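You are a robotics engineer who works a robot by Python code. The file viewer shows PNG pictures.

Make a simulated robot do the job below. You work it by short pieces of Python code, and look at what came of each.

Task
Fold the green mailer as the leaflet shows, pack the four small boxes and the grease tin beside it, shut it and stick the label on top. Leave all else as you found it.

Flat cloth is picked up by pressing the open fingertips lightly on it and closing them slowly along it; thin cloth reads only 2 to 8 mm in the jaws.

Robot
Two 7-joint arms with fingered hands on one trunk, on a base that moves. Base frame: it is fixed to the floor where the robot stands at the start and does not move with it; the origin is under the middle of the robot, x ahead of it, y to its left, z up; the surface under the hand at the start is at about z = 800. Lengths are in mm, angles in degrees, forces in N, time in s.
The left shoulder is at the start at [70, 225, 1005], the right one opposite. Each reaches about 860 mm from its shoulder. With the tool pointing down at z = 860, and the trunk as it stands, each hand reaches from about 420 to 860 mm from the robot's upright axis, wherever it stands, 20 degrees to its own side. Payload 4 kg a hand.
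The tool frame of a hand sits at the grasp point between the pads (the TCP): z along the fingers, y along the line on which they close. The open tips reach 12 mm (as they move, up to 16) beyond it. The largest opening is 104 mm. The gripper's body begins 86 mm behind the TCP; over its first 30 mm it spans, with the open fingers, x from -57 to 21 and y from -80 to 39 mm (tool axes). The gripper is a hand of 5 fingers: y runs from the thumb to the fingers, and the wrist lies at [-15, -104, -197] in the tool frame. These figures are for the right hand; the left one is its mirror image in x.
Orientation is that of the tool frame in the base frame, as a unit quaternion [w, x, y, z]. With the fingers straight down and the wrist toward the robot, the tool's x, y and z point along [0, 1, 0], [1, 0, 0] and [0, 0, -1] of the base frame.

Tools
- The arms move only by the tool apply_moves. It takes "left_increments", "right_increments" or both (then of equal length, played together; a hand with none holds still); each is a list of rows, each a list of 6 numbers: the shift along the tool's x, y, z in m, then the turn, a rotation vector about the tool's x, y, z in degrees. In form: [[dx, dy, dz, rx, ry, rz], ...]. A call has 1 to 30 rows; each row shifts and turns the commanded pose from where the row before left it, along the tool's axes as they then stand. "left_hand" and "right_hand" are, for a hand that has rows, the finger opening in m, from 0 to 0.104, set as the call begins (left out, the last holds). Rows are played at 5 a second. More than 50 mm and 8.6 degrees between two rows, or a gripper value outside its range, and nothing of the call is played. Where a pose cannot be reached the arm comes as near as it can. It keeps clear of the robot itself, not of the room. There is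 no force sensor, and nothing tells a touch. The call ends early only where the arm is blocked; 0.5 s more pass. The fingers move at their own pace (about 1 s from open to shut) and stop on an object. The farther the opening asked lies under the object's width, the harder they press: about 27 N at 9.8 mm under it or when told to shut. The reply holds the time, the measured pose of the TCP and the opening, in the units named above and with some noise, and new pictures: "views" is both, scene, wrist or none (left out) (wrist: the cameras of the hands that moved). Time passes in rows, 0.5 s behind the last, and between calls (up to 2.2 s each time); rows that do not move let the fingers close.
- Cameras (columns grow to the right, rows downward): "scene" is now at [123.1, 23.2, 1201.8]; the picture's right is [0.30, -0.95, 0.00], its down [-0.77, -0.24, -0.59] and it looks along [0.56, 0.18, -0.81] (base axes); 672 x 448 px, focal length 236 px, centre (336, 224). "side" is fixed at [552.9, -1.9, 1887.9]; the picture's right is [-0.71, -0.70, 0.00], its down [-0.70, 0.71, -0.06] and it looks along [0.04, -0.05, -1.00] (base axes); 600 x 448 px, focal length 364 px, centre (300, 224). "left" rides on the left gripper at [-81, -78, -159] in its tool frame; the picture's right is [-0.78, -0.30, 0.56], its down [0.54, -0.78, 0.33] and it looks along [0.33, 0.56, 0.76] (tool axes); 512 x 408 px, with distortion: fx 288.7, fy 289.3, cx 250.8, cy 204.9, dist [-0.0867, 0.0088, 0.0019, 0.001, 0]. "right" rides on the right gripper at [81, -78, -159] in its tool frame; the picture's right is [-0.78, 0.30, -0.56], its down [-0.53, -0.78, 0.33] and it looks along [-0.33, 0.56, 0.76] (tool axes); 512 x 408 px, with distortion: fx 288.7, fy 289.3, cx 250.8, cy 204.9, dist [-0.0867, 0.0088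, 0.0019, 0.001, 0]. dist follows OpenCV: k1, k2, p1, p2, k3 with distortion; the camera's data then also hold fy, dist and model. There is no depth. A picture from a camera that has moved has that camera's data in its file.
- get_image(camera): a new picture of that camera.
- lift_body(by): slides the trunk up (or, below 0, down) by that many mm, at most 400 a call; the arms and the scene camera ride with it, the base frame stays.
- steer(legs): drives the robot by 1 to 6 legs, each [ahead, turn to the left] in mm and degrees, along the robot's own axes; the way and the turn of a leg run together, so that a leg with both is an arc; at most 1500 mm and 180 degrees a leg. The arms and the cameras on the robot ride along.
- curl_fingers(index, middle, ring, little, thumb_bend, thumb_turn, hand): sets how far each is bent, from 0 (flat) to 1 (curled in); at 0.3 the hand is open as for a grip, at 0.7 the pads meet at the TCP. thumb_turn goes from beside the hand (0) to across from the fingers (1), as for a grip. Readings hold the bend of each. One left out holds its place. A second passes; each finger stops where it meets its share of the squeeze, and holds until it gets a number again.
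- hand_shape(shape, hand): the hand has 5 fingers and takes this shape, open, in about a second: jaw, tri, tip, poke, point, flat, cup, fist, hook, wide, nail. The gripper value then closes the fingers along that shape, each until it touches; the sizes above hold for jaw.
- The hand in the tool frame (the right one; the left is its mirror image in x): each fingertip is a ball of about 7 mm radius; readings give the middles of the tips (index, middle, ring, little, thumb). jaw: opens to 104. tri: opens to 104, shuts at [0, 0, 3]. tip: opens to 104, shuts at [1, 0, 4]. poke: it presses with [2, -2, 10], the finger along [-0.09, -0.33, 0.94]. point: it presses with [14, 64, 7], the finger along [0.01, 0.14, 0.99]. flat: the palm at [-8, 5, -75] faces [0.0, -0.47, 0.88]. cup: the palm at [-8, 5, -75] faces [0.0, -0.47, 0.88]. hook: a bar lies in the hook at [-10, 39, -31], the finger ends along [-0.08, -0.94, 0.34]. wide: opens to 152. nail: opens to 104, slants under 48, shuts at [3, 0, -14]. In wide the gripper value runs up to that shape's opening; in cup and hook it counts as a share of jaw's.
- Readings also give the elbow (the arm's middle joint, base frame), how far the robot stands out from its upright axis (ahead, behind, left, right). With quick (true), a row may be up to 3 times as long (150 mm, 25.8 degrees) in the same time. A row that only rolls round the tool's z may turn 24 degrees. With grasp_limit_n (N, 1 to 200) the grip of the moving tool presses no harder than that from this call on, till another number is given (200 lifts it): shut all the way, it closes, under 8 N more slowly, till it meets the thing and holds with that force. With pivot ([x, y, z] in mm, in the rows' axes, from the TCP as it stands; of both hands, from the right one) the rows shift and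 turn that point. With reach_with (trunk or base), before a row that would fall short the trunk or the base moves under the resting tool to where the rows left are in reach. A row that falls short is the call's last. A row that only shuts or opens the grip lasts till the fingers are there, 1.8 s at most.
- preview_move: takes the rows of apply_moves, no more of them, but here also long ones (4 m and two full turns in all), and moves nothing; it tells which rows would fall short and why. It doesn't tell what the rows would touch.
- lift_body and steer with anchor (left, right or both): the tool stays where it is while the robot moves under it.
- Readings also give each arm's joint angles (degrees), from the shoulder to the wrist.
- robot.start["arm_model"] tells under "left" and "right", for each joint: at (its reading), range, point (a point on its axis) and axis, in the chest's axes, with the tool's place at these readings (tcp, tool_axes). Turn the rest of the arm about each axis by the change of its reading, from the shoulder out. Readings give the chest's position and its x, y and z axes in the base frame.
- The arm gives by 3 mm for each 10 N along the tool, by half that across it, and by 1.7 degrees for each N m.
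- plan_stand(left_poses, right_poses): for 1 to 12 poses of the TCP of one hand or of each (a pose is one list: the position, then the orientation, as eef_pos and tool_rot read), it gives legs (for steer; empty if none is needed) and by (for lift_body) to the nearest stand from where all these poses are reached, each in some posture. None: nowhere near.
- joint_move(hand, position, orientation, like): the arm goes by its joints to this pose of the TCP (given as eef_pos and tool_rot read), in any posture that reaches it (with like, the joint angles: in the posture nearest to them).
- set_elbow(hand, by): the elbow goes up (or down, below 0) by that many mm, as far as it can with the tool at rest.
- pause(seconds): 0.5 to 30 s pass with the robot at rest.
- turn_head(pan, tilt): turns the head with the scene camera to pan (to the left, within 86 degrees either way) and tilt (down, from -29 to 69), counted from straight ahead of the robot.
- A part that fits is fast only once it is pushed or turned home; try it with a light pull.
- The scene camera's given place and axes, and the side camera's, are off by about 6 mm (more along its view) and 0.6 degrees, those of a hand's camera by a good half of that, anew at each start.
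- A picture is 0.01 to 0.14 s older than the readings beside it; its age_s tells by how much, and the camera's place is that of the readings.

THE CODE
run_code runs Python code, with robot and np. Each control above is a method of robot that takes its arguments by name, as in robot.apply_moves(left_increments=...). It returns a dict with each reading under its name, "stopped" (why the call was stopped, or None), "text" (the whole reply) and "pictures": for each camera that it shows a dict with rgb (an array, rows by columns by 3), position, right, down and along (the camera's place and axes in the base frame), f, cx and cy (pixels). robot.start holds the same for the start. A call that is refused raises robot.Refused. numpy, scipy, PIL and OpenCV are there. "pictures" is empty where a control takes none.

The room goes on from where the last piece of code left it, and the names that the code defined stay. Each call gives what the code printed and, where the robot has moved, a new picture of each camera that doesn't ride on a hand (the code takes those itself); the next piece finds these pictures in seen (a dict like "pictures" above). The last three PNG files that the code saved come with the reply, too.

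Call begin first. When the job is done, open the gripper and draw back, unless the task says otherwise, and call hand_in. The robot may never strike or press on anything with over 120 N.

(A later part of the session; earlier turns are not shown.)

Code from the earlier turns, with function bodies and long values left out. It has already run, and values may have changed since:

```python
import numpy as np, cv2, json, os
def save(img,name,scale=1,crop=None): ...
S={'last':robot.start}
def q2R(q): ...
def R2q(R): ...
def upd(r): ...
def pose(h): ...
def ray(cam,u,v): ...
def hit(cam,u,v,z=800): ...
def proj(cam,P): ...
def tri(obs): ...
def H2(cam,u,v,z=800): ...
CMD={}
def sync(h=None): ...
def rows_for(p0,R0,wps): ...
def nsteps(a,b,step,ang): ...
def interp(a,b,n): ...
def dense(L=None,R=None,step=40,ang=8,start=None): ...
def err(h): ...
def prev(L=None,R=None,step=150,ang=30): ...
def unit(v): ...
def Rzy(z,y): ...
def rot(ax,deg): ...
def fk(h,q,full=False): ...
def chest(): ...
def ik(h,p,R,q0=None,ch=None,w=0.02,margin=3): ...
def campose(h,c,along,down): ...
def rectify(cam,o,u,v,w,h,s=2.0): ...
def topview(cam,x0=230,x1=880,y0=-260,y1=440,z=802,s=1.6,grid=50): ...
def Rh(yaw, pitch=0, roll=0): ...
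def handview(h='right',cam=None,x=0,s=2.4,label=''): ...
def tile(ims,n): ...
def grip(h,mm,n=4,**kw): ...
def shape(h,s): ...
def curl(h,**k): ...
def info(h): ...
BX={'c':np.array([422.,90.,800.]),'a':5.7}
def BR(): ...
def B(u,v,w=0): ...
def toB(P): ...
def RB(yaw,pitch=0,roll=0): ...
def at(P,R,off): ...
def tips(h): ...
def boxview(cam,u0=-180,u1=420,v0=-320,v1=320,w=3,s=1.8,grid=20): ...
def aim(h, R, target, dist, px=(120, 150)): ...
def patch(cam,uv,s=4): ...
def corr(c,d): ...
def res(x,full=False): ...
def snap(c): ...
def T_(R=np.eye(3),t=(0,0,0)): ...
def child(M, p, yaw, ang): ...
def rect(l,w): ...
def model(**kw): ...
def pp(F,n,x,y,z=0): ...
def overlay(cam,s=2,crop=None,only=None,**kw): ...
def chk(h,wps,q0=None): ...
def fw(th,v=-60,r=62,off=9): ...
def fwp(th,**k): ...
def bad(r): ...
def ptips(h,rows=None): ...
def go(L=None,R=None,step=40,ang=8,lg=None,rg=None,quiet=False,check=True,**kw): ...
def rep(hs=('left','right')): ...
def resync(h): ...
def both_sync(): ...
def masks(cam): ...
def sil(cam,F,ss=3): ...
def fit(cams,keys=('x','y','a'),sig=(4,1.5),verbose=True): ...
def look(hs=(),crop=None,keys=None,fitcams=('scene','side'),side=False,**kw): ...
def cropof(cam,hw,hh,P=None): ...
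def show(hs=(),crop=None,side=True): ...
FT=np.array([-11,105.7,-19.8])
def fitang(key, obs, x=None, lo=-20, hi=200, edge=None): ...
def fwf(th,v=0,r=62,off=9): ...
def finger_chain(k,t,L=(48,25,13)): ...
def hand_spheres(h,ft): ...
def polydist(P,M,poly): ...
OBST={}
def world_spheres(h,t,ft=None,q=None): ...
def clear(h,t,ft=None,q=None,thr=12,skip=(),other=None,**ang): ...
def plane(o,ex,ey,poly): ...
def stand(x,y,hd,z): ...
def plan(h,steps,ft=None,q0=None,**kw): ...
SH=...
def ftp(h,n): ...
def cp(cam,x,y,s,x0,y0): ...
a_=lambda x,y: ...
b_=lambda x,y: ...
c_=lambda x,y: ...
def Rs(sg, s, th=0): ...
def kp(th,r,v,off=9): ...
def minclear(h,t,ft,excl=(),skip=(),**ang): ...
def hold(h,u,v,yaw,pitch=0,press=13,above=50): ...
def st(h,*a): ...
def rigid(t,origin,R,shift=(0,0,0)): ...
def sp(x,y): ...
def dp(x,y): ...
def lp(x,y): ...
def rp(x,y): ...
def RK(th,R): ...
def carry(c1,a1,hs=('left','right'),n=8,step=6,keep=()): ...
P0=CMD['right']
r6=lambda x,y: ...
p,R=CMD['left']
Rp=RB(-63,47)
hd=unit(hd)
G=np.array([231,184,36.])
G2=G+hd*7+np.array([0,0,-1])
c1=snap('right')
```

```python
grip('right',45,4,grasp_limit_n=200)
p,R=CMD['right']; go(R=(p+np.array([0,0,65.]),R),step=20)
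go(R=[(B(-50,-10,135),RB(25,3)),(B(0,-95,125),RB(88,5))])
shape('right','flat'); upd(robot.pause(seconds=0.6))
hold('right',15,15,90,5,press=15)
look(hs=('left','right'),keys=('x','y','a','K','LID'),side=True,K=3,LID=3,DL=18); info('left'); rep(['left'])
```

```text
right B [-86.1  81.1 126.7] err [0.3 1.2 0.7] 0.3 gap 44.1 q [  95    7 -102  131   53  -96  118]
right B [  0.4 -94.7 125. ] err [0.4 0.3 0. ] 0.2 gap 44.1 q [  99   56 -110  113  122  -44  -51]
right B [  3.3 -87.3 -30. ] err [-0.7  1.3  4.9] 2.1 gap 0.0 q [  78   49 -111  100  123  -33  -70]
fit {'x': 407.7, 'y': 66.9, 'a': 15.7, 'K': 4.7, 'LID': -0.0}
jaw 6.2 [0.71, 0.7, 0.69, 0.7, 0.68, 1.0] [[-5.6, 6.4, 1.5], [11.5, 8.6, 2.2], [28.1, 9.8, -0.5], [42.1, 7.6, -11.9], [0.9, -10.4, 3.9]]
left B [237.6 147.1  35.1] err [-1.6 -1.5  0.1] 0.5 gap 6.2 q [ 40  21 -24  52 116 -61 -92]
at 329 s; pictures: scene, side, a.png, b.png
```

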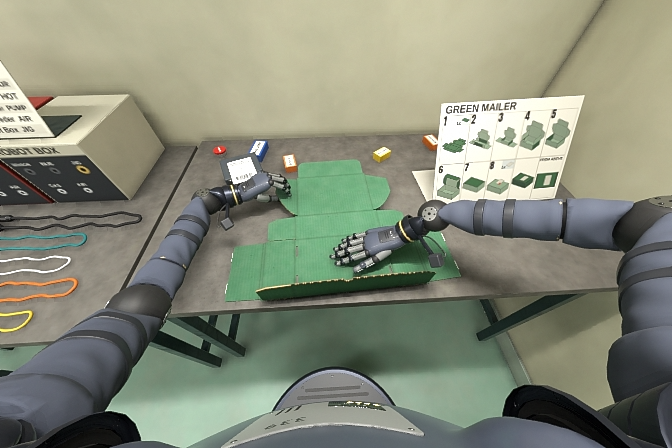

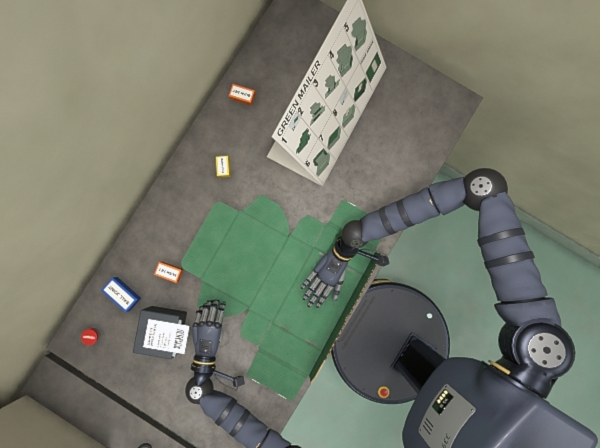

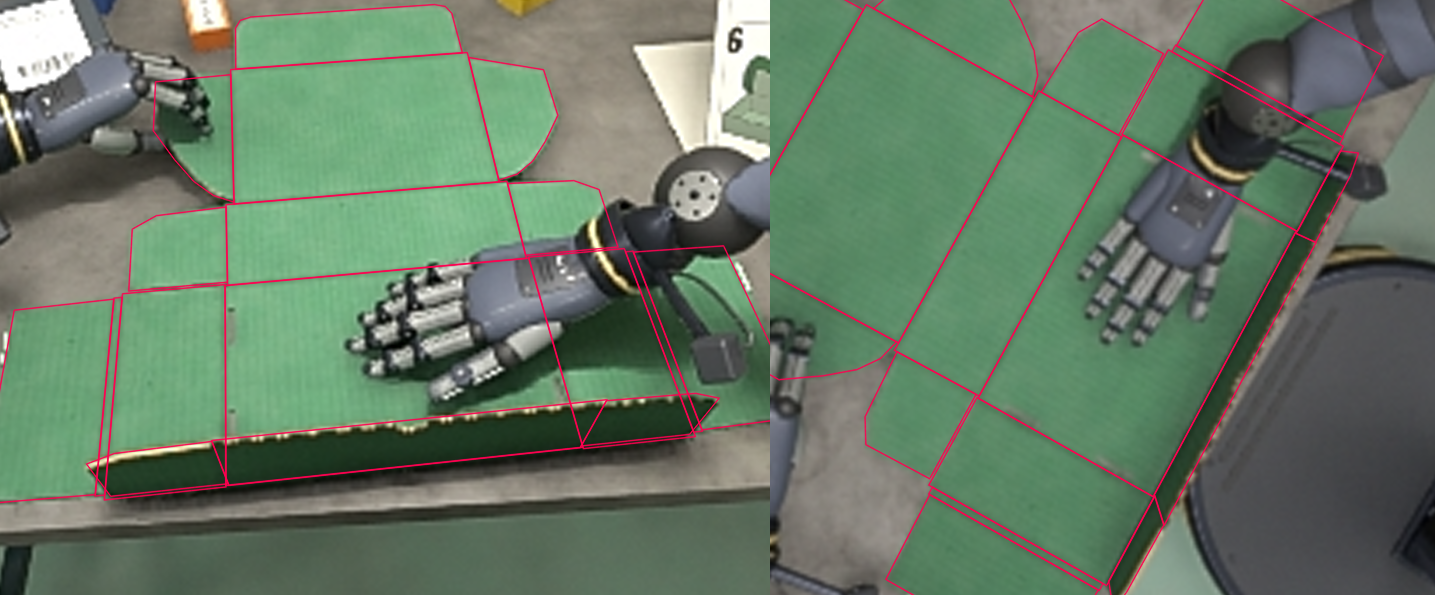

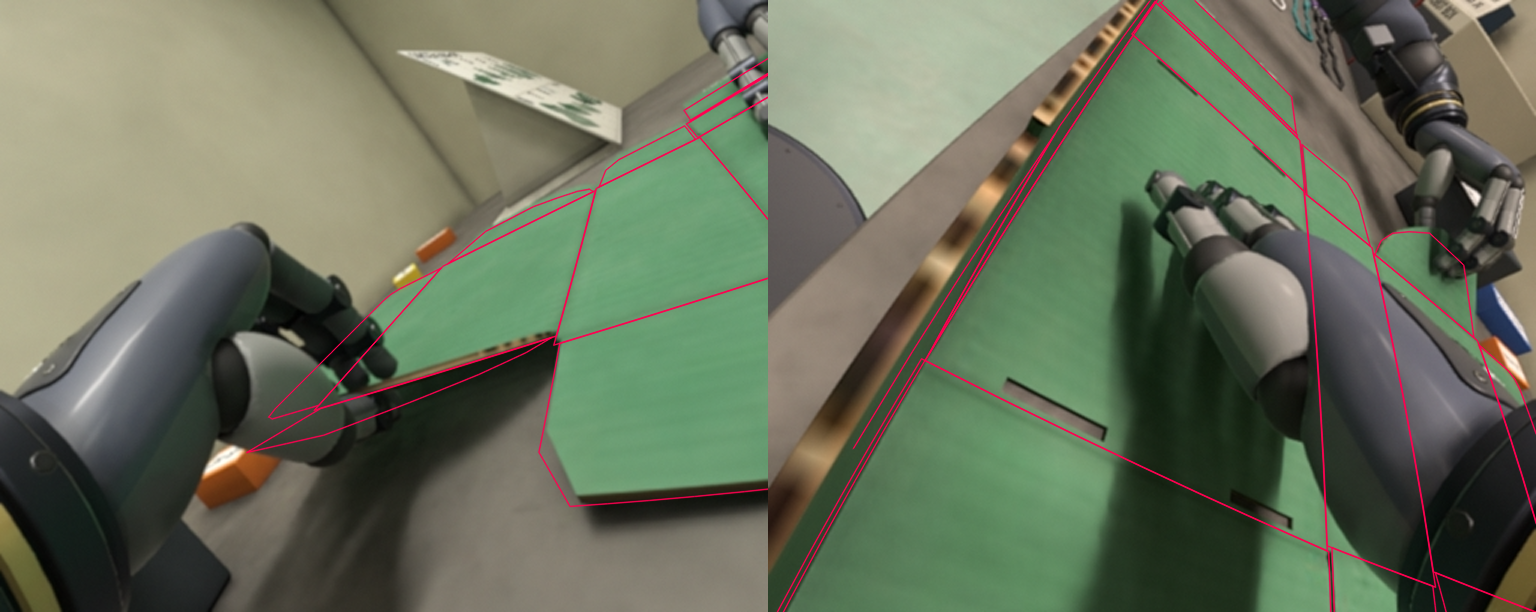

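```python
PL0=CMD['left']; hb=toB(PL0[0]); print(hb)
def arcL(K,LID,th):
    F=model(K=K,LID=LID); F0=model(K=4.7,LID=0)
    loc=np.linalg.inv(F0['LID'][0])@np.r_[PL0[0],1]
    return ((F['LID'][0]@loc)[:3],RK(th,PL0[1]))
sch=((12,3,5),(20,6,13),(30,8,22),(45,10,35),(60,11,47),(75,13,58),(88,14,66),(95,15,70))
oth=world_spheres('right',pose('right'))
plan('left',[(arcL(*s),dict(K=s[0],LID=s[1],DL=30)) for s in sch],other=oth,skip=('DL',))
for K in (80,88,95): print(K,clear('right',pose('right'),K=K,LID=15,skip=('floor','table')))
```

```text
[239.16 148.54  35.  ]
[232 149  58] [ 37  23 -23  60 116 -58 -92]  
[220 149  81] [ 33  24 -20  68 117 -57 -96]  
[201 149 105] [  28   25  -17   77  117  -55 -102]  
[168 149 133] [  21   25  -12   88  118  -54 -111]  
[130 149 150] [  13   24   -8   97  119  -56 -122]  
[ 87 149 156] [   5   22   -3  104  121  -59 -134]  
[ 51 149 152] [  -1   20    0  108  122  -62 -144]  
[ 32 149 146] [  -5   19    1  109  123  -65 -149]  IL:cam+0 table:cam+2
80 
88 
95 DR:wrist-5
at 329 s; pictures: none, as the robot has not moved
```

```python
go(L=[arcL(*s) for s in sch[:4]],step=10,ang=4); info('left')
look(hs=('left','right'),keys=('x','y','a','K','LID'),side=True,K=45,LID=10,DL=30)
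```

```text
left B [167.3 147.3 134.2] err [-0.7 -1.2  1.6] 0.7 gap 5.6 q [  21   26  -12   88  118  -54 -112]
jaw 5.6 [0.71, 0.7, 0.69, 0.69, 0.69, 1.0] [[-5.6, 6.4, 1.5], [11.5, 8.6, 2.2], [27.9, 9.1, 0.0], [40.7, 9.7, -11.5], [1.8, -14.6, 3.8]]
fit {'x': 406.2, 'y': 67.3, 'a': 16.6, 'K': 50.1, 'LID': -5.2}
at 332 s; pictures: scene, side, a.png, b.png
```

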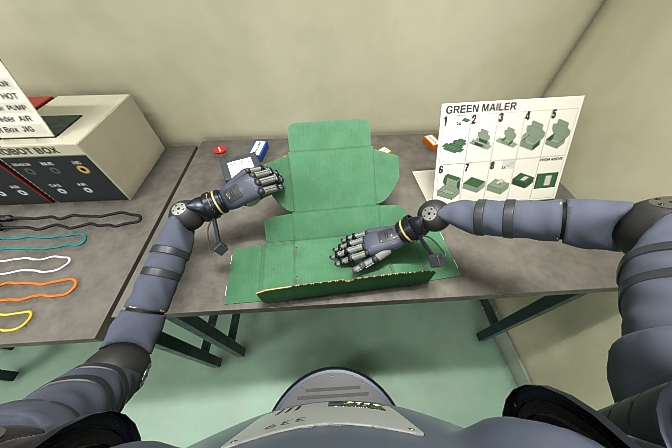

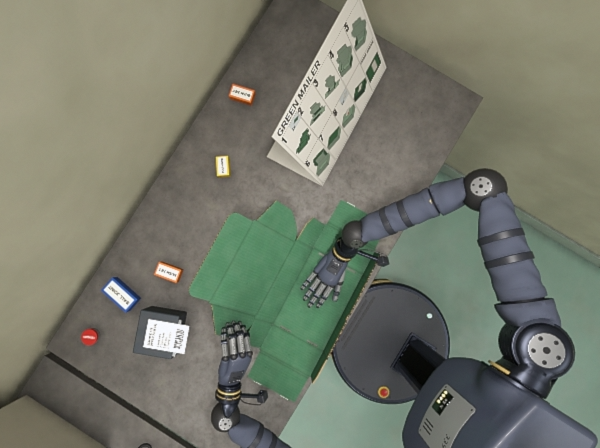

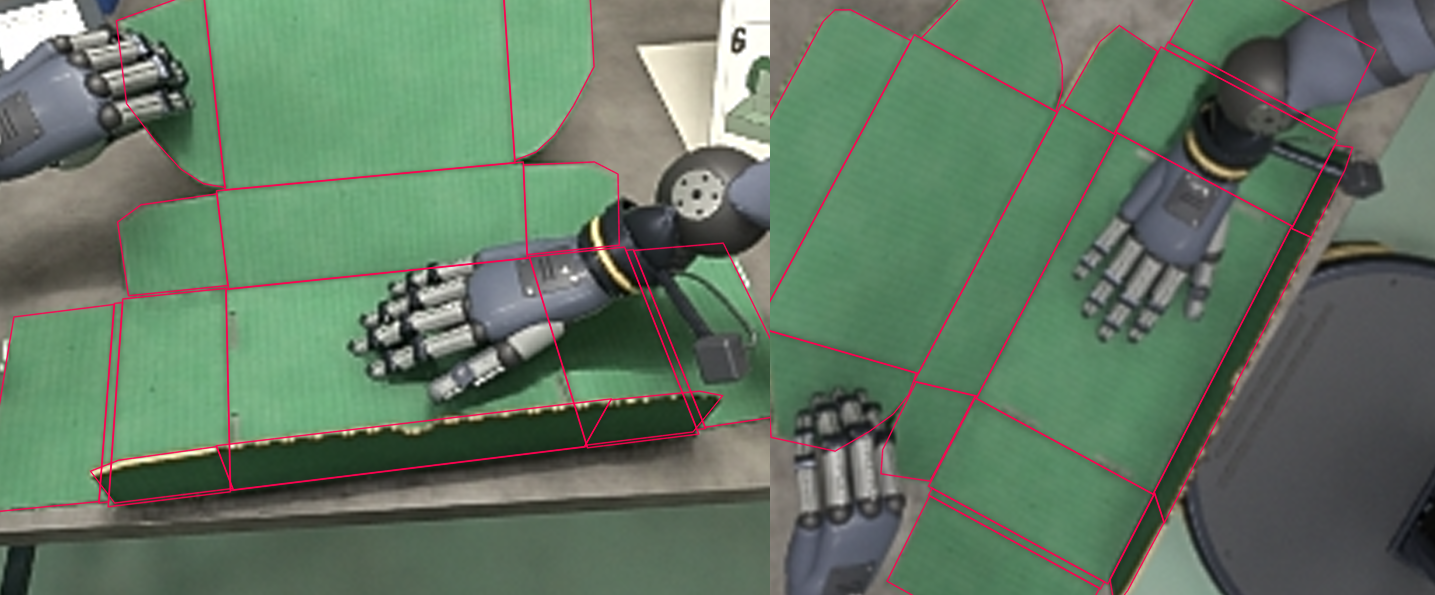

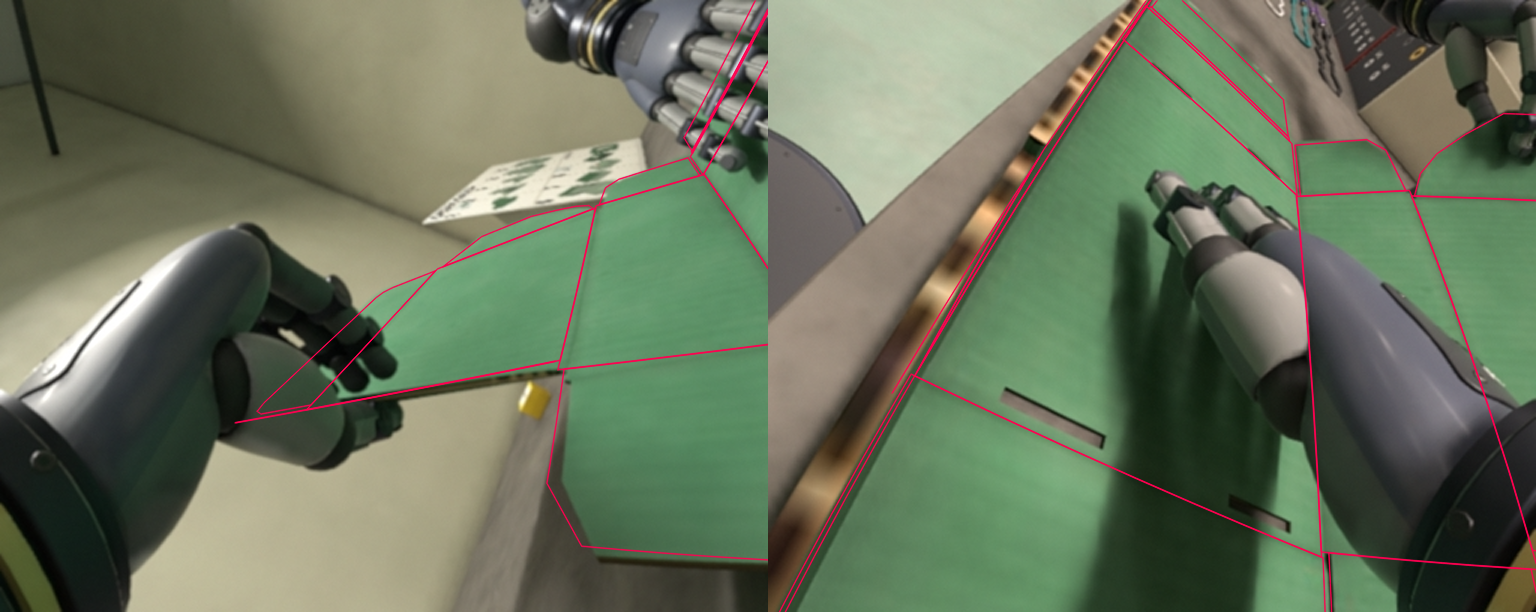

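```python
BXs=(BX['c'].copy(),BX['a']); BX['c']=np.array([407.7,66.9,800]); BX['a']=15.7
path=[arcL(*s) for s in ((55,6,45),(65,4,55),(75,3,64),(85,2,70),(90,2,71))]
oth=world_spheres('right',pose('right'))
plan('left',[(t,dict(K=k,LID=-5)) for t,k in zip(path,(58,68,78,88,93))],other=oth,skip=('DL',))
go(L=path,step=10,ang=4); info('left')
look(hs=('left','right'),keys=('x','y','a','K','LID'),side=True,K=92,LID=-5,DL=30)
```

```text
[149 149 144] [  17   24   -9   92  119  -56 -121]  
[126 149 153] [  12   22   -6   96  120  -59 -131]  
[101 149 158] [   8   20   -3  100  122  -62 -141]  
[ 74 149 159] [   4   19   -1  103  123  -64 -148]  
[ 61 149 157] [   1   19    0  105  123  -65 -149]  IL:cam+9 table:cam+11
left B [ 59.7 148.3 159.5] err [-0.9 -0.3  2.4] 1.0 gap 5.7 q [   2   20   -1  105  123  -64 -149]
jaw 5.7 [0.71, 0.7, 0.69, 0.69, 0.69, 1.0] [[-5.6, 6.4, 1.5], [11.5, 8.6, 2.2], [27.9, 9.1, 0.0], [39.9, 10.1, -12.3], [1.9, -15.4, 4.2]]
fit {'x': 404.4, 'y': 65.8, 'a': 17.8, 'K': 90.0, 'LID': -6.6}
at 335 s; pictures: scene, side, a.png, b.png
```

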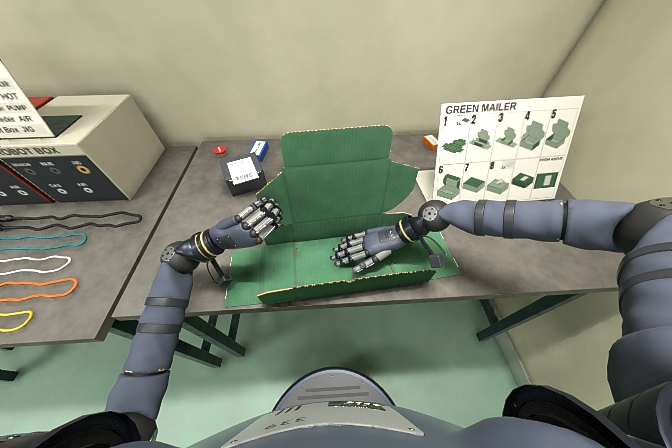

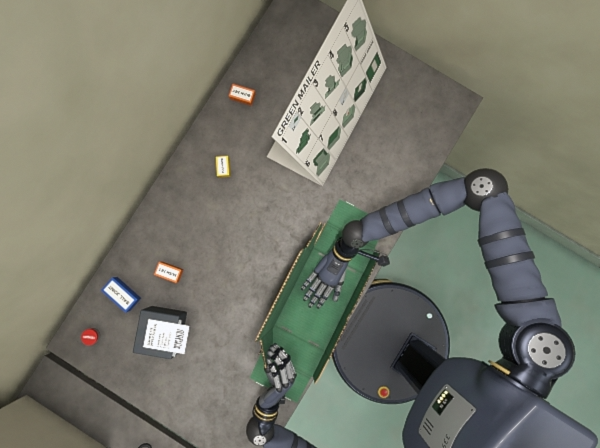

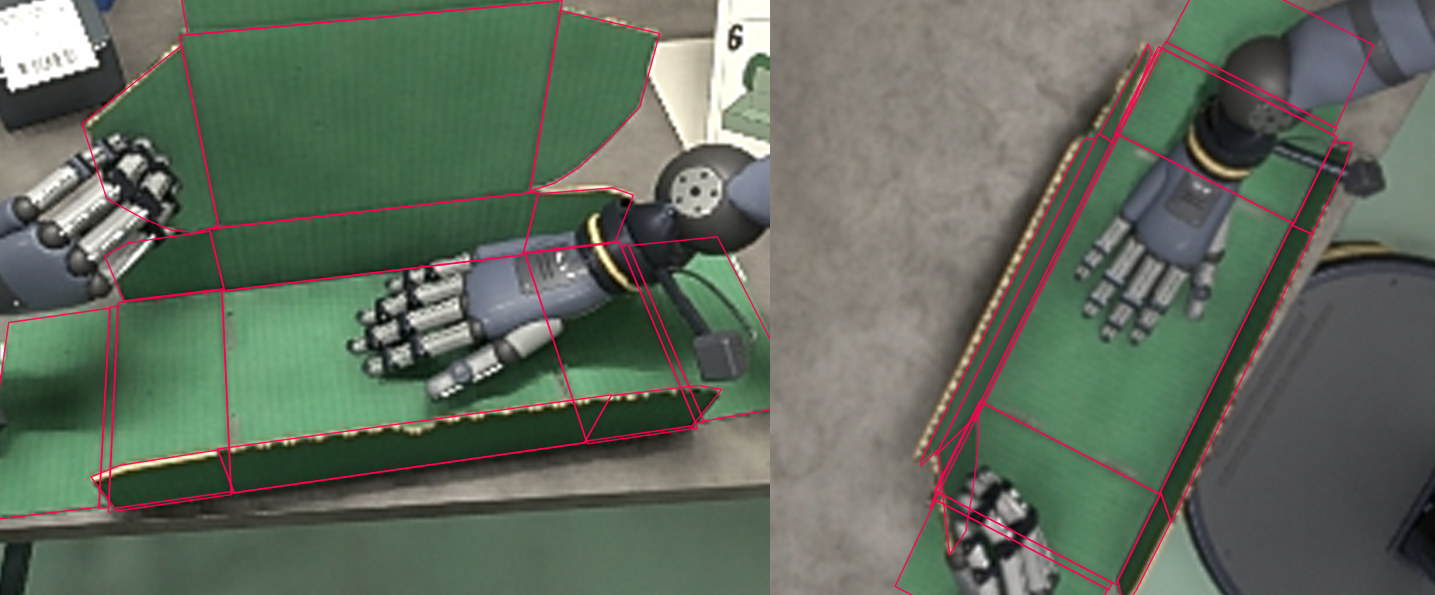

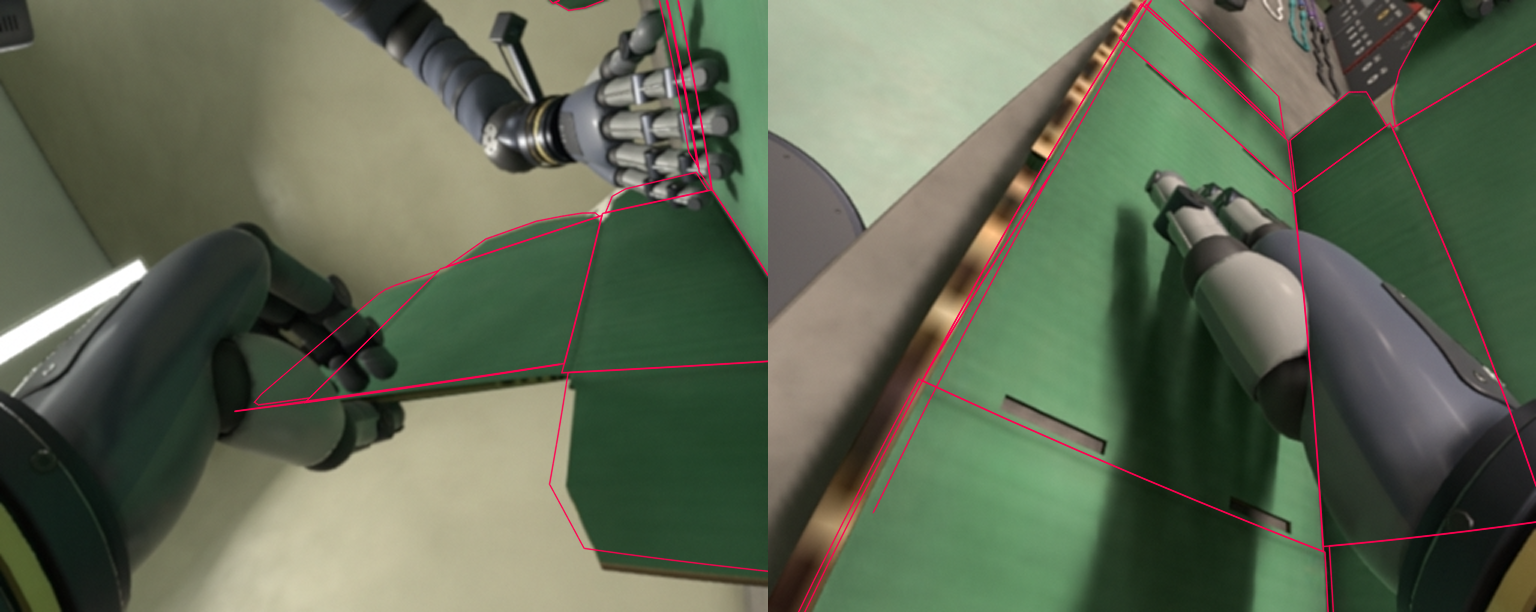

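```python
cur=(BX['c'].copy(),BX['a']); BX['c']=np.array([407.7,66.9,800]); BX['a']=15.7
path=[arcL(*s) for s in ((80,2,66),(70,3,59),(60,4,50),(50,5,42))]
BX['c'],BX['a']=cur
go(L=path,step=12,ang=5)
grip('left',40,4,grasp_limit_n=200)
p,R=CMD['left']; d=unit(R@np.array([0,-0.55,-0.83]))
go(L=(p+d*70,R),step=15)
look(hs=('left','right'),keys=('x','y','a','K','LID','DL'),side=True,K=52,LID=-4,DL=12)
```

```text
left B [171.  143.2 137.7] err [-0.5  0.5  0.3] 0.4 gap 6.0 q [  19   24  -10   88  119  -57 -119]
left B [145.8 208.1 130.5] err [-1.7  0.1  1.3] 0.3 gap 38.2 q [  13   29   -4   90  125  -62 -122]
fit {'x': 406.4, 'y': 65.7, 'a': 16.9, 'K': 45.9, 'LID': -3.7, 'DL': 18.8}
at 343 s; pictures: scene, side, a.png, b.png
```

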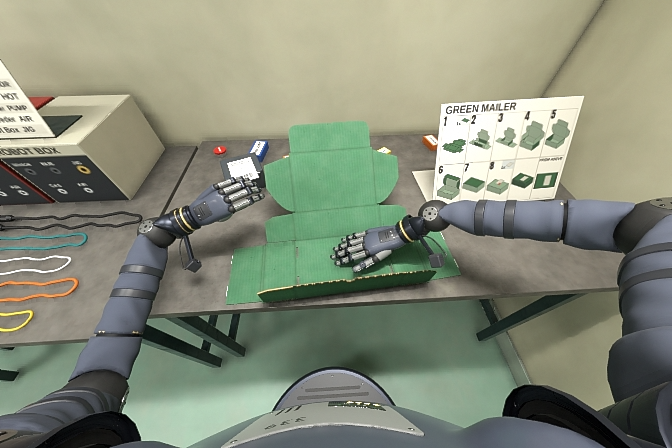

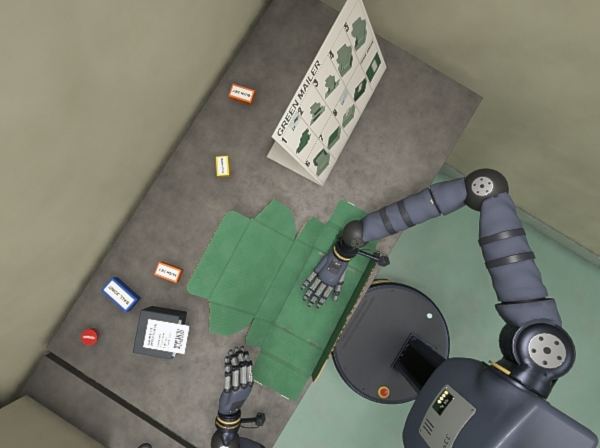

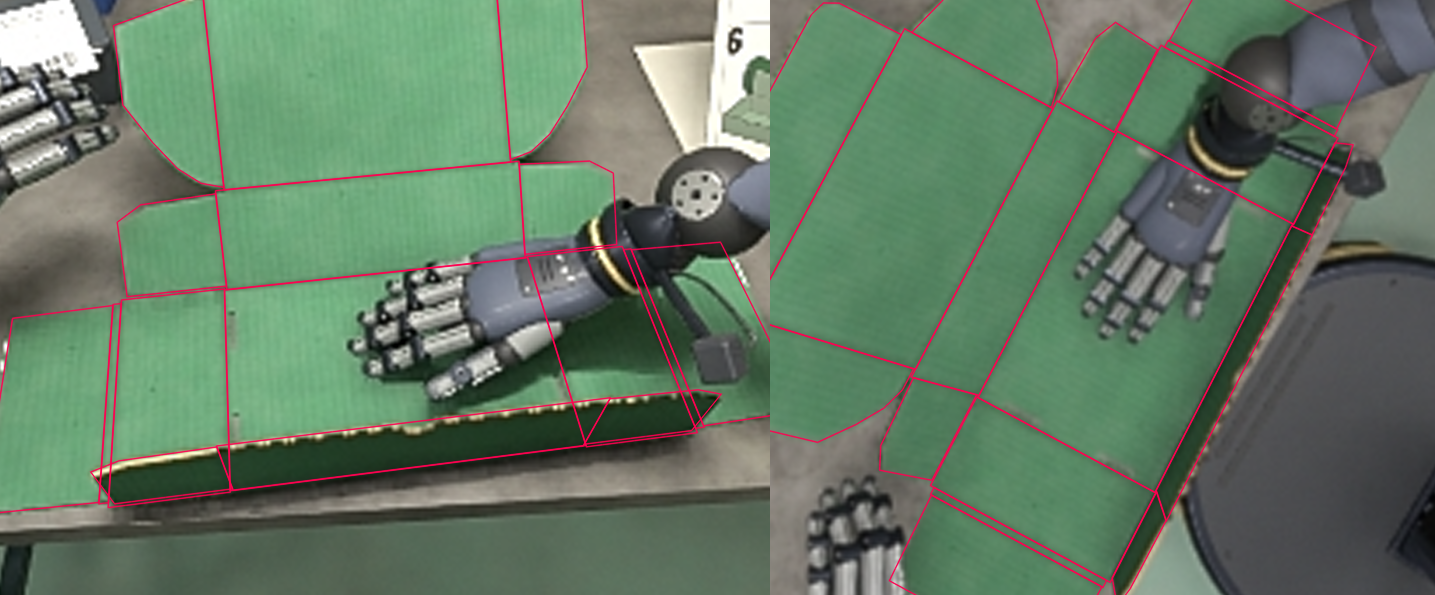

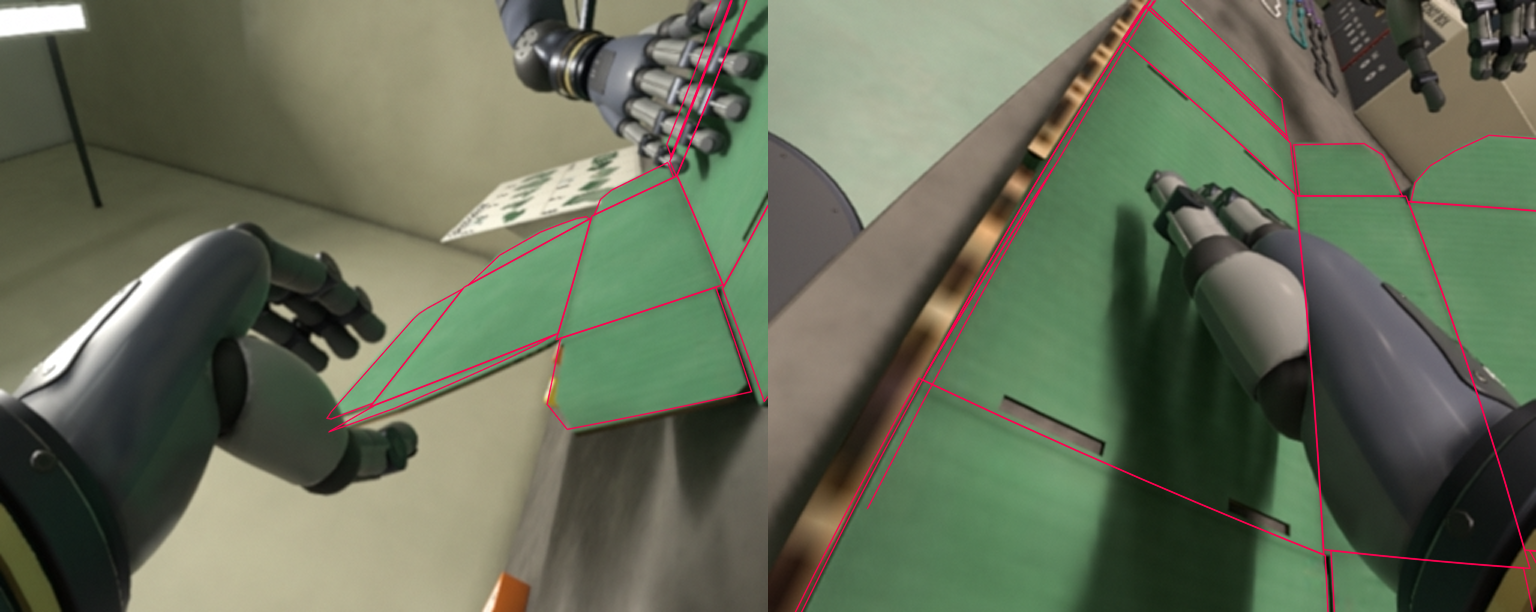

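```python
SH['point']=np.array([[14.6,61.9,0.5],[-9.2,-6.6,-55.4],[-24.8,-10.8,-56.4],[-37.4,-9.7,-60.4],[18.7,33.5,-27.0]])
_HS={}
def hs_cached(h,n):
    if (h,n) not in _HS: _HS[(h,n)]=hand_spheres(h,ftp(h,n))
    return _HS[(h,n)]
def mc(h,t,n,F,excl=()):
    P,names=hs_cached(h,n); m=~np.isin(names,excl); W=t[0]+P[m,:3]@t[1].T
    return min((polydist(W,M,poly)-P[m,3]-1).min() for M,poly in F)
for shp in ('point','index','flat'):
  ti=0
  for th,r,v in ((46,130,100),(65,115,80),(90,100,60),(115,100,55),(137,100,55)):
    Fm=model(K=th,LID=-3 if th<70 else 3); F=[Fm[k] for k in ('K','KL','LID','DL','SL','IL','FL')]+[OBST[k] for k in ('table','prTop','prFront')]
    best=[]
    for yaw in (-90,-100,-110):
      for pit in ((25,35,45,55,65) if shp=='point' else (5,15,25,35,45)):
        for rol in (-30,-15,0,15,30,45):
            t=at(kp(th,r,v,10),RK(rol,RB(yaw,pit)),ftp('left',shp)[ti]); best.append((round(float(mc('left',t,shp,F,('indexT','indexM'))),1),yaw,pit,rol))
    print(shp,th,sorted(best)[::-1][:5],'|',[b for b in sorted(best)[::-1] if b[1]==-100][:3])
```

```text
point 46 [(1.9, -90, 55, -30), (-0.7, -90, 45, -30), (-1.5, -90, 55, -15), (-2.8, -100, 25, -30), (-3.4, -90, 35, -30)] | [(-2.8, -100, 25, -30), (-5.7, -100, 35, -15), (-6.8, -100, 45, 0)]
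point 65 [(4.3, -110, 35, -15), (3.6, -100, 55, -15), (3.3, -110, 25, -30), (2.6, -110, 25, -15), (2.2, -100, 45, -15)] | [(3.6, -100, 55, -15), (2.2, -100, 45, -15), (2.2, -100, 35, -30)]
point 90 [(16.5, -110, 25, -30), (14.4, -110, 25, -15), (12.9, -110, 35, -15), (12.7, -110, 55, 15), (11.8, -110, 35, 0)] | [(9.9, -100, 25, -30), (8.0, -100, 25, -15), (6.4, -100, 65, 30)]
point 115 [(17.3, -110, 25, -15), (17.0, -110, 25, -30), (15.9, -110, 25, 0), (14.0, -110, 65, 45), (13.6, -110, 25, 15)] | [(11.5, -100, 25, -30), (10.8, -100, 25, -15), (9.2, -100, 25, 0)]
point 137 [(17.6, -110, 25, 0), (16.7, -110, 25, 15), (16.0, -110, 25, -15), (14.8, -110, 25, 30), (13.1, -110, 25, -30)] | [(11.6, -100, 25, -15), (11.3, -100, 25, -30), (11.2, -100, 25, 0)]
index 46 [(5.3, -90, 45, -15), (4.9, -90, 45, 0), (4.5, -90, 45, 15), (4.4, -90, 45, -30), (3.9, -110, 5, -30)] | [(3.4, -100, 15, -30), (3.1, -100, 45, 45), (2.6, -100, 25, -15)]
index 65 [(11.2, -110, 5, -30), (7.1, -100, 25, -30), (7.1, -110, 15, -30), (7.0, -110, 15, -15), (6.9, -100, 15, -30)] | [(7.1, -100, 25, -30), (6.9, -100, 15, -30), (6.8, -100, 45, -15)]
index 90 [(20.8, -110, 5, -30), (20.1, -110, 5, -15), (19.6, -110, 15, -15), (16.3, -110, 25, -15), (16.2, -110, 35, 0)] | [(14.5, -100, 5, -15), (12.5, -100, 5, -30), (10.1, -100, 35, 0)]
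index 115 [(22.0, -110, 5, 0), (18.3, -110, 15, 15), (18.3, -110, 5, 15), (17.9, -110, 25, 15), (17.8, -110, 5, -15)] | [(13.6, -100, 5, 15), (12.4, -100, 5, 0), (10.8, -100, 15, 15)]
index 137 [(20.7, -110, 5, 30), (20.2, -110, 5, 15), (19.5, -110, 15, 30), (16.5, -110, 35, 45), (16.4, -110, 25, 45)] | [(13.5, -100, 5, 30), (11.3, -100, 5, 15), (10.6, -100, 15, 45)]
flat 46 [(3.8, -90, 45, 15), (2.7, -110, 35, 15), (0.6, -100, 35, 15), (0.1, -90, 45, 30), (-0.6, -110, 25, 0)] | [(0.6, -100, 35, 15), (-1.7, -100, 35, 0), (-2.0, -100, 35, 30)]
flat 65 [(5.5, -110, 45, 30), (1.6, -100, 45, 30), (1.2, -110, 45, 45), (0.0, -100, 45, 45), (-0.2, -110, 35, 30)] | [(1.6, -100, 45, 30), (0.0, -100, 45, 45), (-4.0, -100, 45, 15)]
flat 90 [(2.5, -110, 5, -30), (1.6, -110, 45, 45), (-0.8, -110, 15, -30), (-2.6, -110, 45, 30), (-3.3, -110, 35, 45)] | [(-4.5, -100, 5, -30), (-4.7, -100, 45, 45), (-8.1, -100, 15, -30)]
flat 115 [(9.9, -110, 5, -30), (7.7, -100, 5, -30), (6.4, -110, 5, -15), (6.2, -110, 15, -30), (3.7, -90, 5, -30)] | [(7.7, -100, 5, -30), (1.6, -100, 15, -30), (0.4, -100, 5, -15)]
flat 137 [(9.1, -110, 5, 0), (9.0, -100, 5, -15), (8.1, -110, 15, -15), (7.8, -90, 5, -15), (7.7, -110, 5, -15)] | [(9.0, -100, 5, -15), (5.2, -100, 15, -30), (4.4, -100, 15, -15)]
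at 343 s; pictures: none, as the robot has not moved
```

```python
p,R=CMD['right']; go(R=(p+np.array([0,0,35.]),R),step=12)
p,R=CMD['left']; go(L=[(p+BR()@np.array([-10,70,10]),R),(B(150,330,120),RB(-85,25))])
shape('left','point'); upd(robot.pause(seconds=0.8)); curl('left',index=0,thumb_bend=1,thumb_turn=1); upd(robot.pause(seconds=2.5)); info('left')
th_=at(B(-10,10,0),RB(90,22),FT)
plan('right',[(th_,dict(K=k,LID=l)) for k,l in ((120,5),(135,5),(140,10))],skip=('floor','table'),thr=20)
IL=np.array(S['last']['left_fingertips'][0])
sc2=((44,150,100,-98,27,-15),(60,135,90,-100,25,-15),(75,115,70,-102,22,-15),(90,100,58,-102,20,-10),(105,98,55,-102,19,0),(120,98,55,-102,18,8),(130,98,55,-102,16,15),(137,98,55,-102,15,20))
def pushK(th,r,v,yaw,pit,rol,off=9): return at(kp(th,r,v,off),RK(rol,RB(yaw,pit)),IL)
oth=world_spheres('right',th_)
plan('left',[(pushK(40,150,v,-98,27,-15,15),{}) for v in (230,170,100)]+[(pushK(*s),dict(K=s[0],LID=0)) for s in sc2],other=oth);
```

```text
right B [ -0.2 -79.1   0.6] err [-1.2  0.6  0.5] 0.2 gap 0.0 q [  84   50 -114  103  121  -34  -64]
left B [150.2 329.8 120.7] err [ 0.2 -0.2  0.7] 0.4 gap 38.2 q [ 43  49 -26  71 114 -85 -75]
fingers 45.4 [0.0, 1.0, 1.0, 1.0, 1.0, 0.93] [[-12.0, 96.2, -23.3], [10.1, -6.8, -58.0], [25.1, -10.0, -61.8], [36.7, -10.7, -66.7], [-11.1, 35.7, -34.1]]
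[-21 -81 -58] [  58   52  -95   92  142  -41 -101]  F:thumbT+14,thumbM+17 FR:cam-8,boom+1 SR:thumbP+0,cuff+5,thumbM+12 PR:cuff+17 IR:cuff+20
[-21 -81 -58] [  58   52  -95   92  142  -41 -101]  F:thumbT+14,thumbM+17 K:littleP+11,littleM+11,palm+11 FR:cam-8,boom+1 KR:cuff+3,palm+8 SR:thumbP+0,cuff+5,thumbM+12 PR:cuff+17 IR:cuff+20 LID:palm+15 DR:cuff+6,palm+15
[-21 -81 -58] [  58   52  -95   92  142  -41 -101]  F:thumbT+14,thumbM+17 K:palm+5,littleP+5,littleM+6 FR:cam-8,boom+1 KR:cuff-3,palm+1 SR:thumbP+0,cuff+5,thumbM+12 PR:cuff+17 IR:cuff+20 LID:palm+9,littleP+17,littleM+18 DR:cuff-3,palm+9
[214 303  18] [  67   22  -36    7  101 -100 -103] IK21 prTop:littleP-9,ringP+1,palm+2 prFront:palm-5,littleP+4
[214 243  18] [  67   17  -37    7  102  -98 -100] IK15 prTop:cuff-1,palm+1,littleP+2 prFront:palm-10,cuff-8
[214 173  18] [ 67  11 -37   7 103 -94 -98] IK11 prTop:cuff-5,palm+1 prFront:cuff-6,wrist-3,palm+11
[204 173  31] [ 68  11 -38   7 103 -96 -97] IK6 LID:indexM+0,indexT+0,indexP+10 DL:indexM+0,indexT+2,indexP+5 prTop:cuff+11 prFront:wrist+10,cuff+10
[168 164  47] [ 58  19 -37  35 105 -96 -82]  LID:indexT+1,indexM+1,indexP+6 DL:indexM+3,indexP+5,indexT+11
[136 146  47] [ 52  22 -38  51 105 -93 -74]  LID:indexT+0,indexM+3,indexP+9 DL:indexP+12
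[112 136  42] [ 46  25 -38  66 102 -88 -71]  K:thumbT+12 KL:thumbM+10,thumbT+11 LID:indexT+0,indexM+4,indexP+11 DL:thumbT+11
[ 97 134  45] [ 41  30 -37  80  98 -81 -71]  K:thumbT+10,indexT+10 KL:thumbM+9,thumbT+10 LID:indexT+1,indexM+4,thumbT+10 DL:thumbT+10
[ 79 135  43] [ 36  34 -36  92  93 -75 -71]  K:thumbT+9,indexT+10,thumbM+11 KL:thumbM+7,thumbT+8 LID:indexT+0,indexM+5,thumbT+9 DL:thumbT+9
[ 70 137  42] [ 33  37 -36 100  88 -71 -70]  K:thumbT+10,indexT+10,thumbM+12 KL:thumbM+8,thumbT+9 LID:indexT+0,indexM+6,thumbT+9 DL:thumbT+9
[ 63 137  40] [ 30  38 -36 105  83 -67 -70]  K:thumbT+10,indexT+10,thumbM+12 KL:thumbM+9,thumbT+10 LID:indexT+1,indexM+6,thumbT+10 DL:thumbT+10
at 353 s; pictures: scene, side
```

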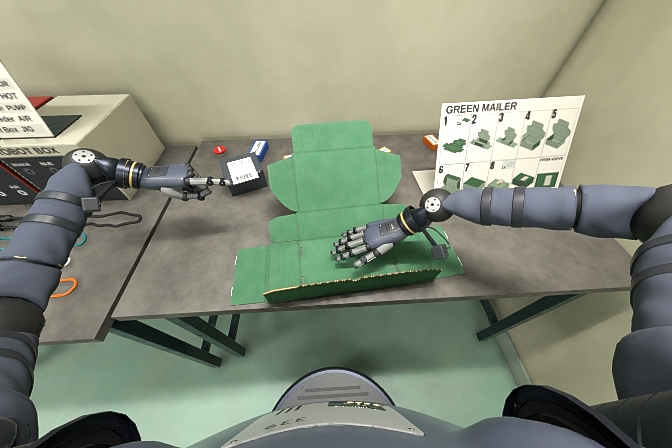

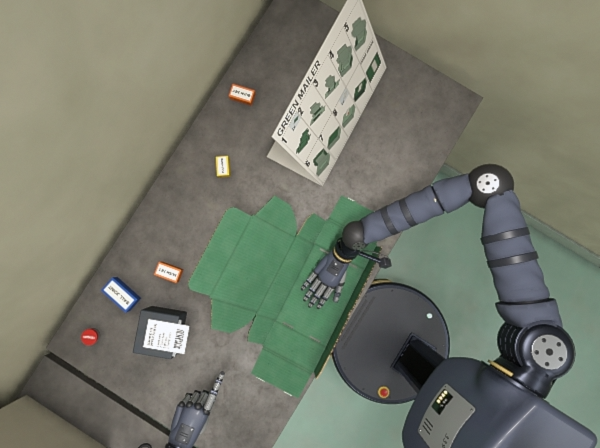

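```python
look(hs=('left','right'),side=True); print(toB(tips('right')))
```

```text
[[ -6.81  16.55  34.59]
 [ 16.65  24.07  29.62]
 [ 38.85  14.69  32.38]
 [ 59.18 -10.01  43.51]
 [-38.06 -25.29  52.64]]
at 353 s; pictures: a.png, b.png
```

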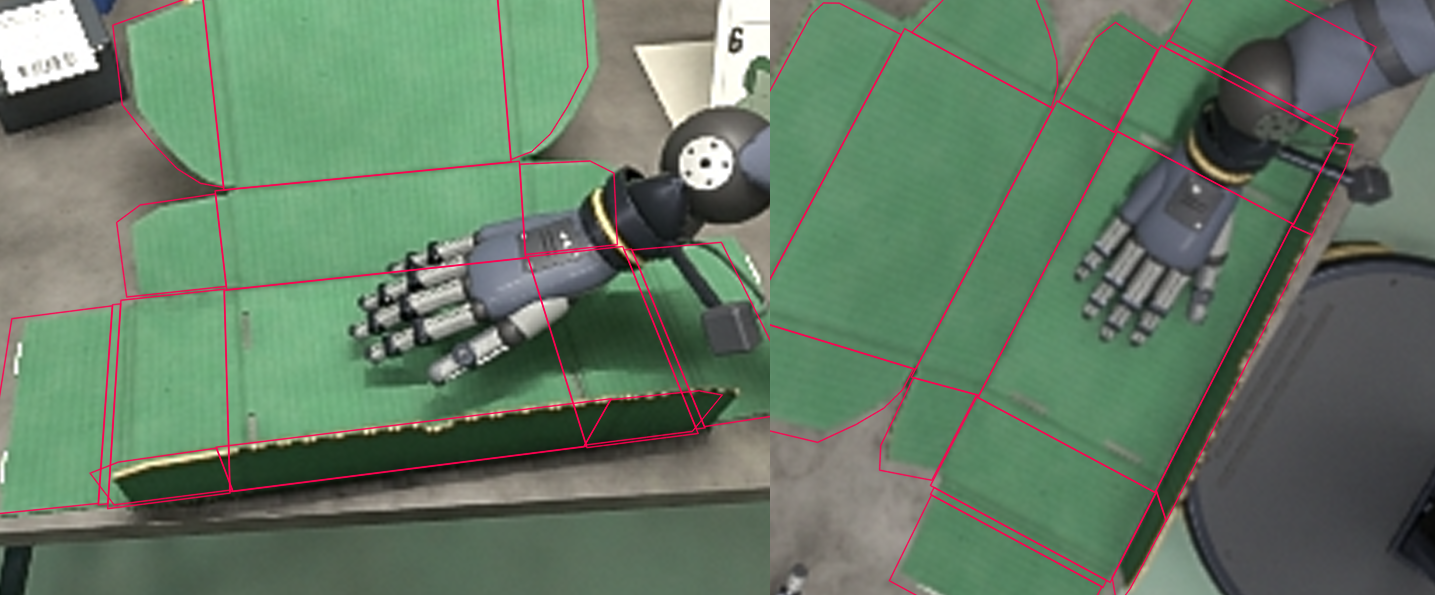

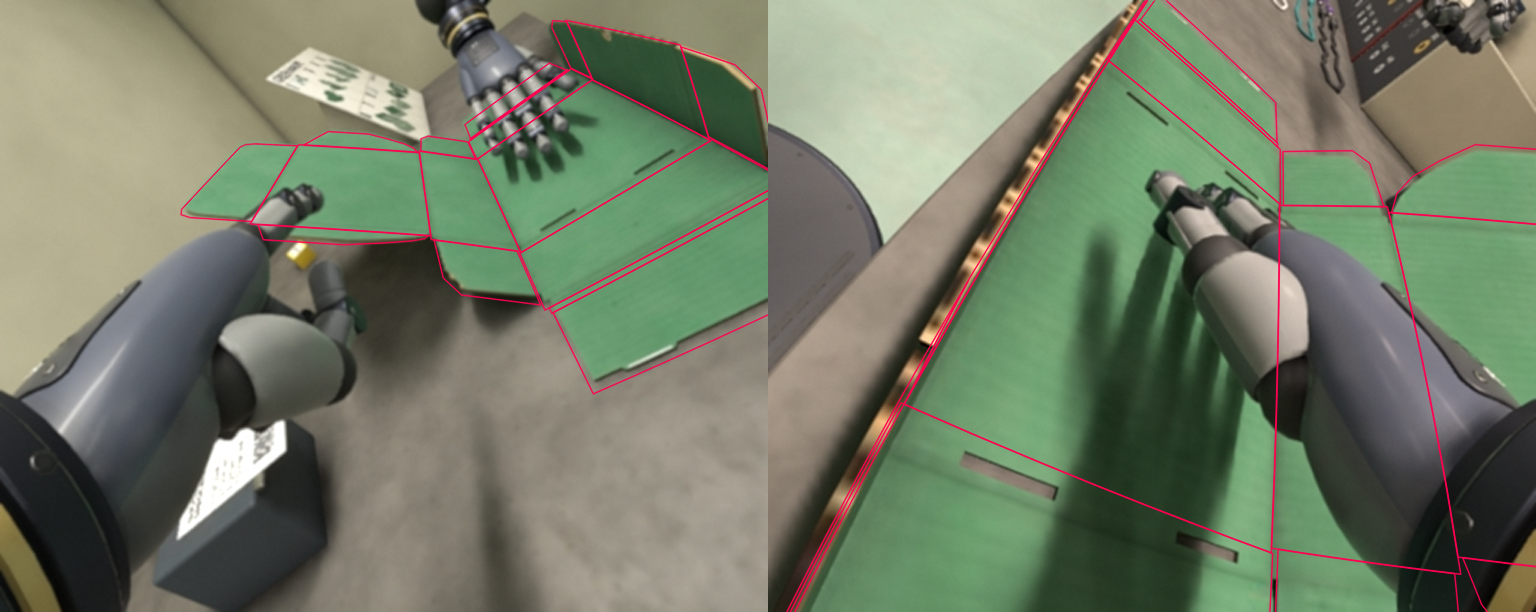

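```python
fit([S['im']['scene'],S['im']['side']],('x','y','a','K','LID'))
for u,v,yaw,pi in ((-10,-10,90,20),(-10,-15,93,20),(-12,-20,92,20)):
    th_=at(B(u,v,6),RB(yaw,pi),FT); print(u,v,yaw,pi,clear('right',th_,K=137,LID=6,skip=('floor','table'),thr=15))
sc2=((44,145,108,-88,38,-15),(60,135,95,-94,32,-15),(75,115,65,-100,25,-15),(90,100,45,-102,20,-10),(105,98,35,-102,19,0),(120,98,35,-102,18,8),(130,98,35,-102,16,15),(137,98,35,-102,15,20))
oth=world_spheres('right',th_)
plan('left',[(pushK(40,145,v,-88,38,-15,12),{}) for v in (230,170,108)]+[(pushK(*s),dict(K=s[0],LID=0)) for s in sc2],other=oth,q0=[60,20,-30,30,110,-90,-90]);
```

```text
fit {'x': 410.5, 'y': 54.6, 'a': 17.5, 'K': 46.4, 'LID': -4.6}
-10 -10 90 20 F:thumbT+14 K:littleP+3,palm+3,littleM+3 FR:cam+6 KR:palm-1,cuff+1,littleP+15 SR:thumbP+6,thumbM+9 LID:palm+7,littleP+12,littleM+13 DR:cuff+3,palm+6
-10 -15 93 20 K:palm-1,littleP+1,littleM+1 FR:cam+11 KR:palm-9,cuff-6,littleP+10 SR:thumbP+6,thumbM+8 LID:palm+8,littleP+13,littleM+13 DR:palm+7,cuff+8
-12 -20 92 20 F:thumbT+14 K:palm+2,littleP+3,littleM+3 KR:palm-4,cuff+1,littleP+9 SR:thumbP+6,thumbM+7 LID:palm+9,littleP+12,littleM+13 DR:palm+9,cuff+10,littleP+14
[193 292   8] [  60   23  -31    7  110  -99 -100] IK4 prTop:palm+1,littleP+4
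[193 232   8] [ 55  21 -30  21 111 -92 -92]  prTop:palm+10
[193 170   8] [ 51  18 -30  31 111 -85 -86]  prTop:cuff+11
[184 170  18] [ 48  21 -30  40 111 -83 -82]  LID:indexM-1,indexT+0 DL:indexM-1,indexT+0,indexP+6
[158 163  41] [ 48  23 -33  50 109 -87 -75]  LID:indexM+0,indexT+1,indexP+8 DL:indexM+1,indexP+5,indexT+6
[131 139  44] [ 49  22 -37  55 106 -89 -72]  LID:indexT+0,indexM+3,indexP+7 DL:indexP+11,thumbT+12
[112 123  42] [ 47  24 -39  66 101 -85 -69]  K:thumbM+10,thumbT+11 KL:thumbM+10,thumbT+11 LID:indexT+1,indexM+4,thumbT+11 DL:thumbT+11,thumbM+11
[ 97 114  45] [ 42  27 -39  81  96 -78 -68]  K:thumbM+9,thumbT+10,indexT+10 KL:thumbM+10,thumbT+11 LID:indexT+1,indexM+4,thumbM+9 DL:thumbM+9,thumbT+10
[ 79 115  43] [ 38  31 -39  92  91 -73 -67]  K:thumbM+7,thumbT+8,indexT+10 KL:thumbM+9,thumbT+10 LID:indexT+1,indexM+5,thumbM+7 DL:thumbM+7,thumbT+8
[ 70 117  42] [ 35  34 -39 100  84 -69 -66]  K:thumbM+8,thumbT+9,indexT+10 KL:thumbM+10,thumbT+11 LID:indexT+1,indexM+6,thumbM+8 DL:thumbM+8,thumbT+9
[ 63 117  40] [ 32  35 -40 105  80 -65 -66]  K:thumbM+8,thumbT+9,indexT+10 KL:thumbM+10,thumbT+11 LID:indexT+1,indexM+6,thumbM+8 DL:thumbM+8,thumbT+9
at 353 s; pictures: none, as the robot has not moved
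```

```python
go(R=at(B(-12,-12,30),RB(89,20),FT),step=15); go(R=at(B(-12,-12,-3),RB(89,20),FT),step=6); print(toB(tips('right')))
info('left'); IL=np.array(S['last']['left_fingertips'][0])
t1=pushK(41,143,215,-86,36,-15,12)
go(L=[(t1[0]+BR()@np.array([-30,15,40]),t1[1]),t1],step=25)
go(L=pushK(41,143,108,-88,38,-15,12),step=15)
look(hs=('left','right'),keys=('x','y','a','K','LID'),side=True)
```

```text
right B [ -26.1 -104.6  -24.3] err [-1.5 -0.2  0.5] 0.2 gap 0.0 q [ 64  59 -98  96 142 -44 -98]
right B [ -24.8 -103.1  -53.6] err [-0.2  1.2  4.2] 1.6 gap 0.0 q [  59   56  -97   91  145  -44 -104]
[[-35.92 -20.31   8.91]
 [-12.76 -10.46   8.28]
 [  8.09 -20.35   7.37]
 [ 30.07 -46.98   9.35]
 [-65.88 -67.77  10.55]]
fingers 45.4 [0.0, 1.0, 1.0, 1.0, 1.0, 0.93] [[-12.0, 96.2, -23.3], [10.1, -6.8, -58.0], [25.1, -10.0, -61.8], [36.7, -10.7, -66.7], [-11.1, 35.7, -34.1]]
left B [188.2 279.   10.9] err [ 0.2 -0.8 -0.1] 0.4 gap 45.4 q [ 53  27 -31  26 113 -93 -90]
left B [189.  167.6   8.7] err [-0.7 -2.2  0.4] 0.4 gap 45.4 q [ 50  20 -33  33 114 -84 -85]
fit {'x': 410.6, 'y': 54.7, 'a': 17.5, 'K': 46.3, 'LID': -4.3}
at 360 s; pictures: scene, side, a.png, b.png
```

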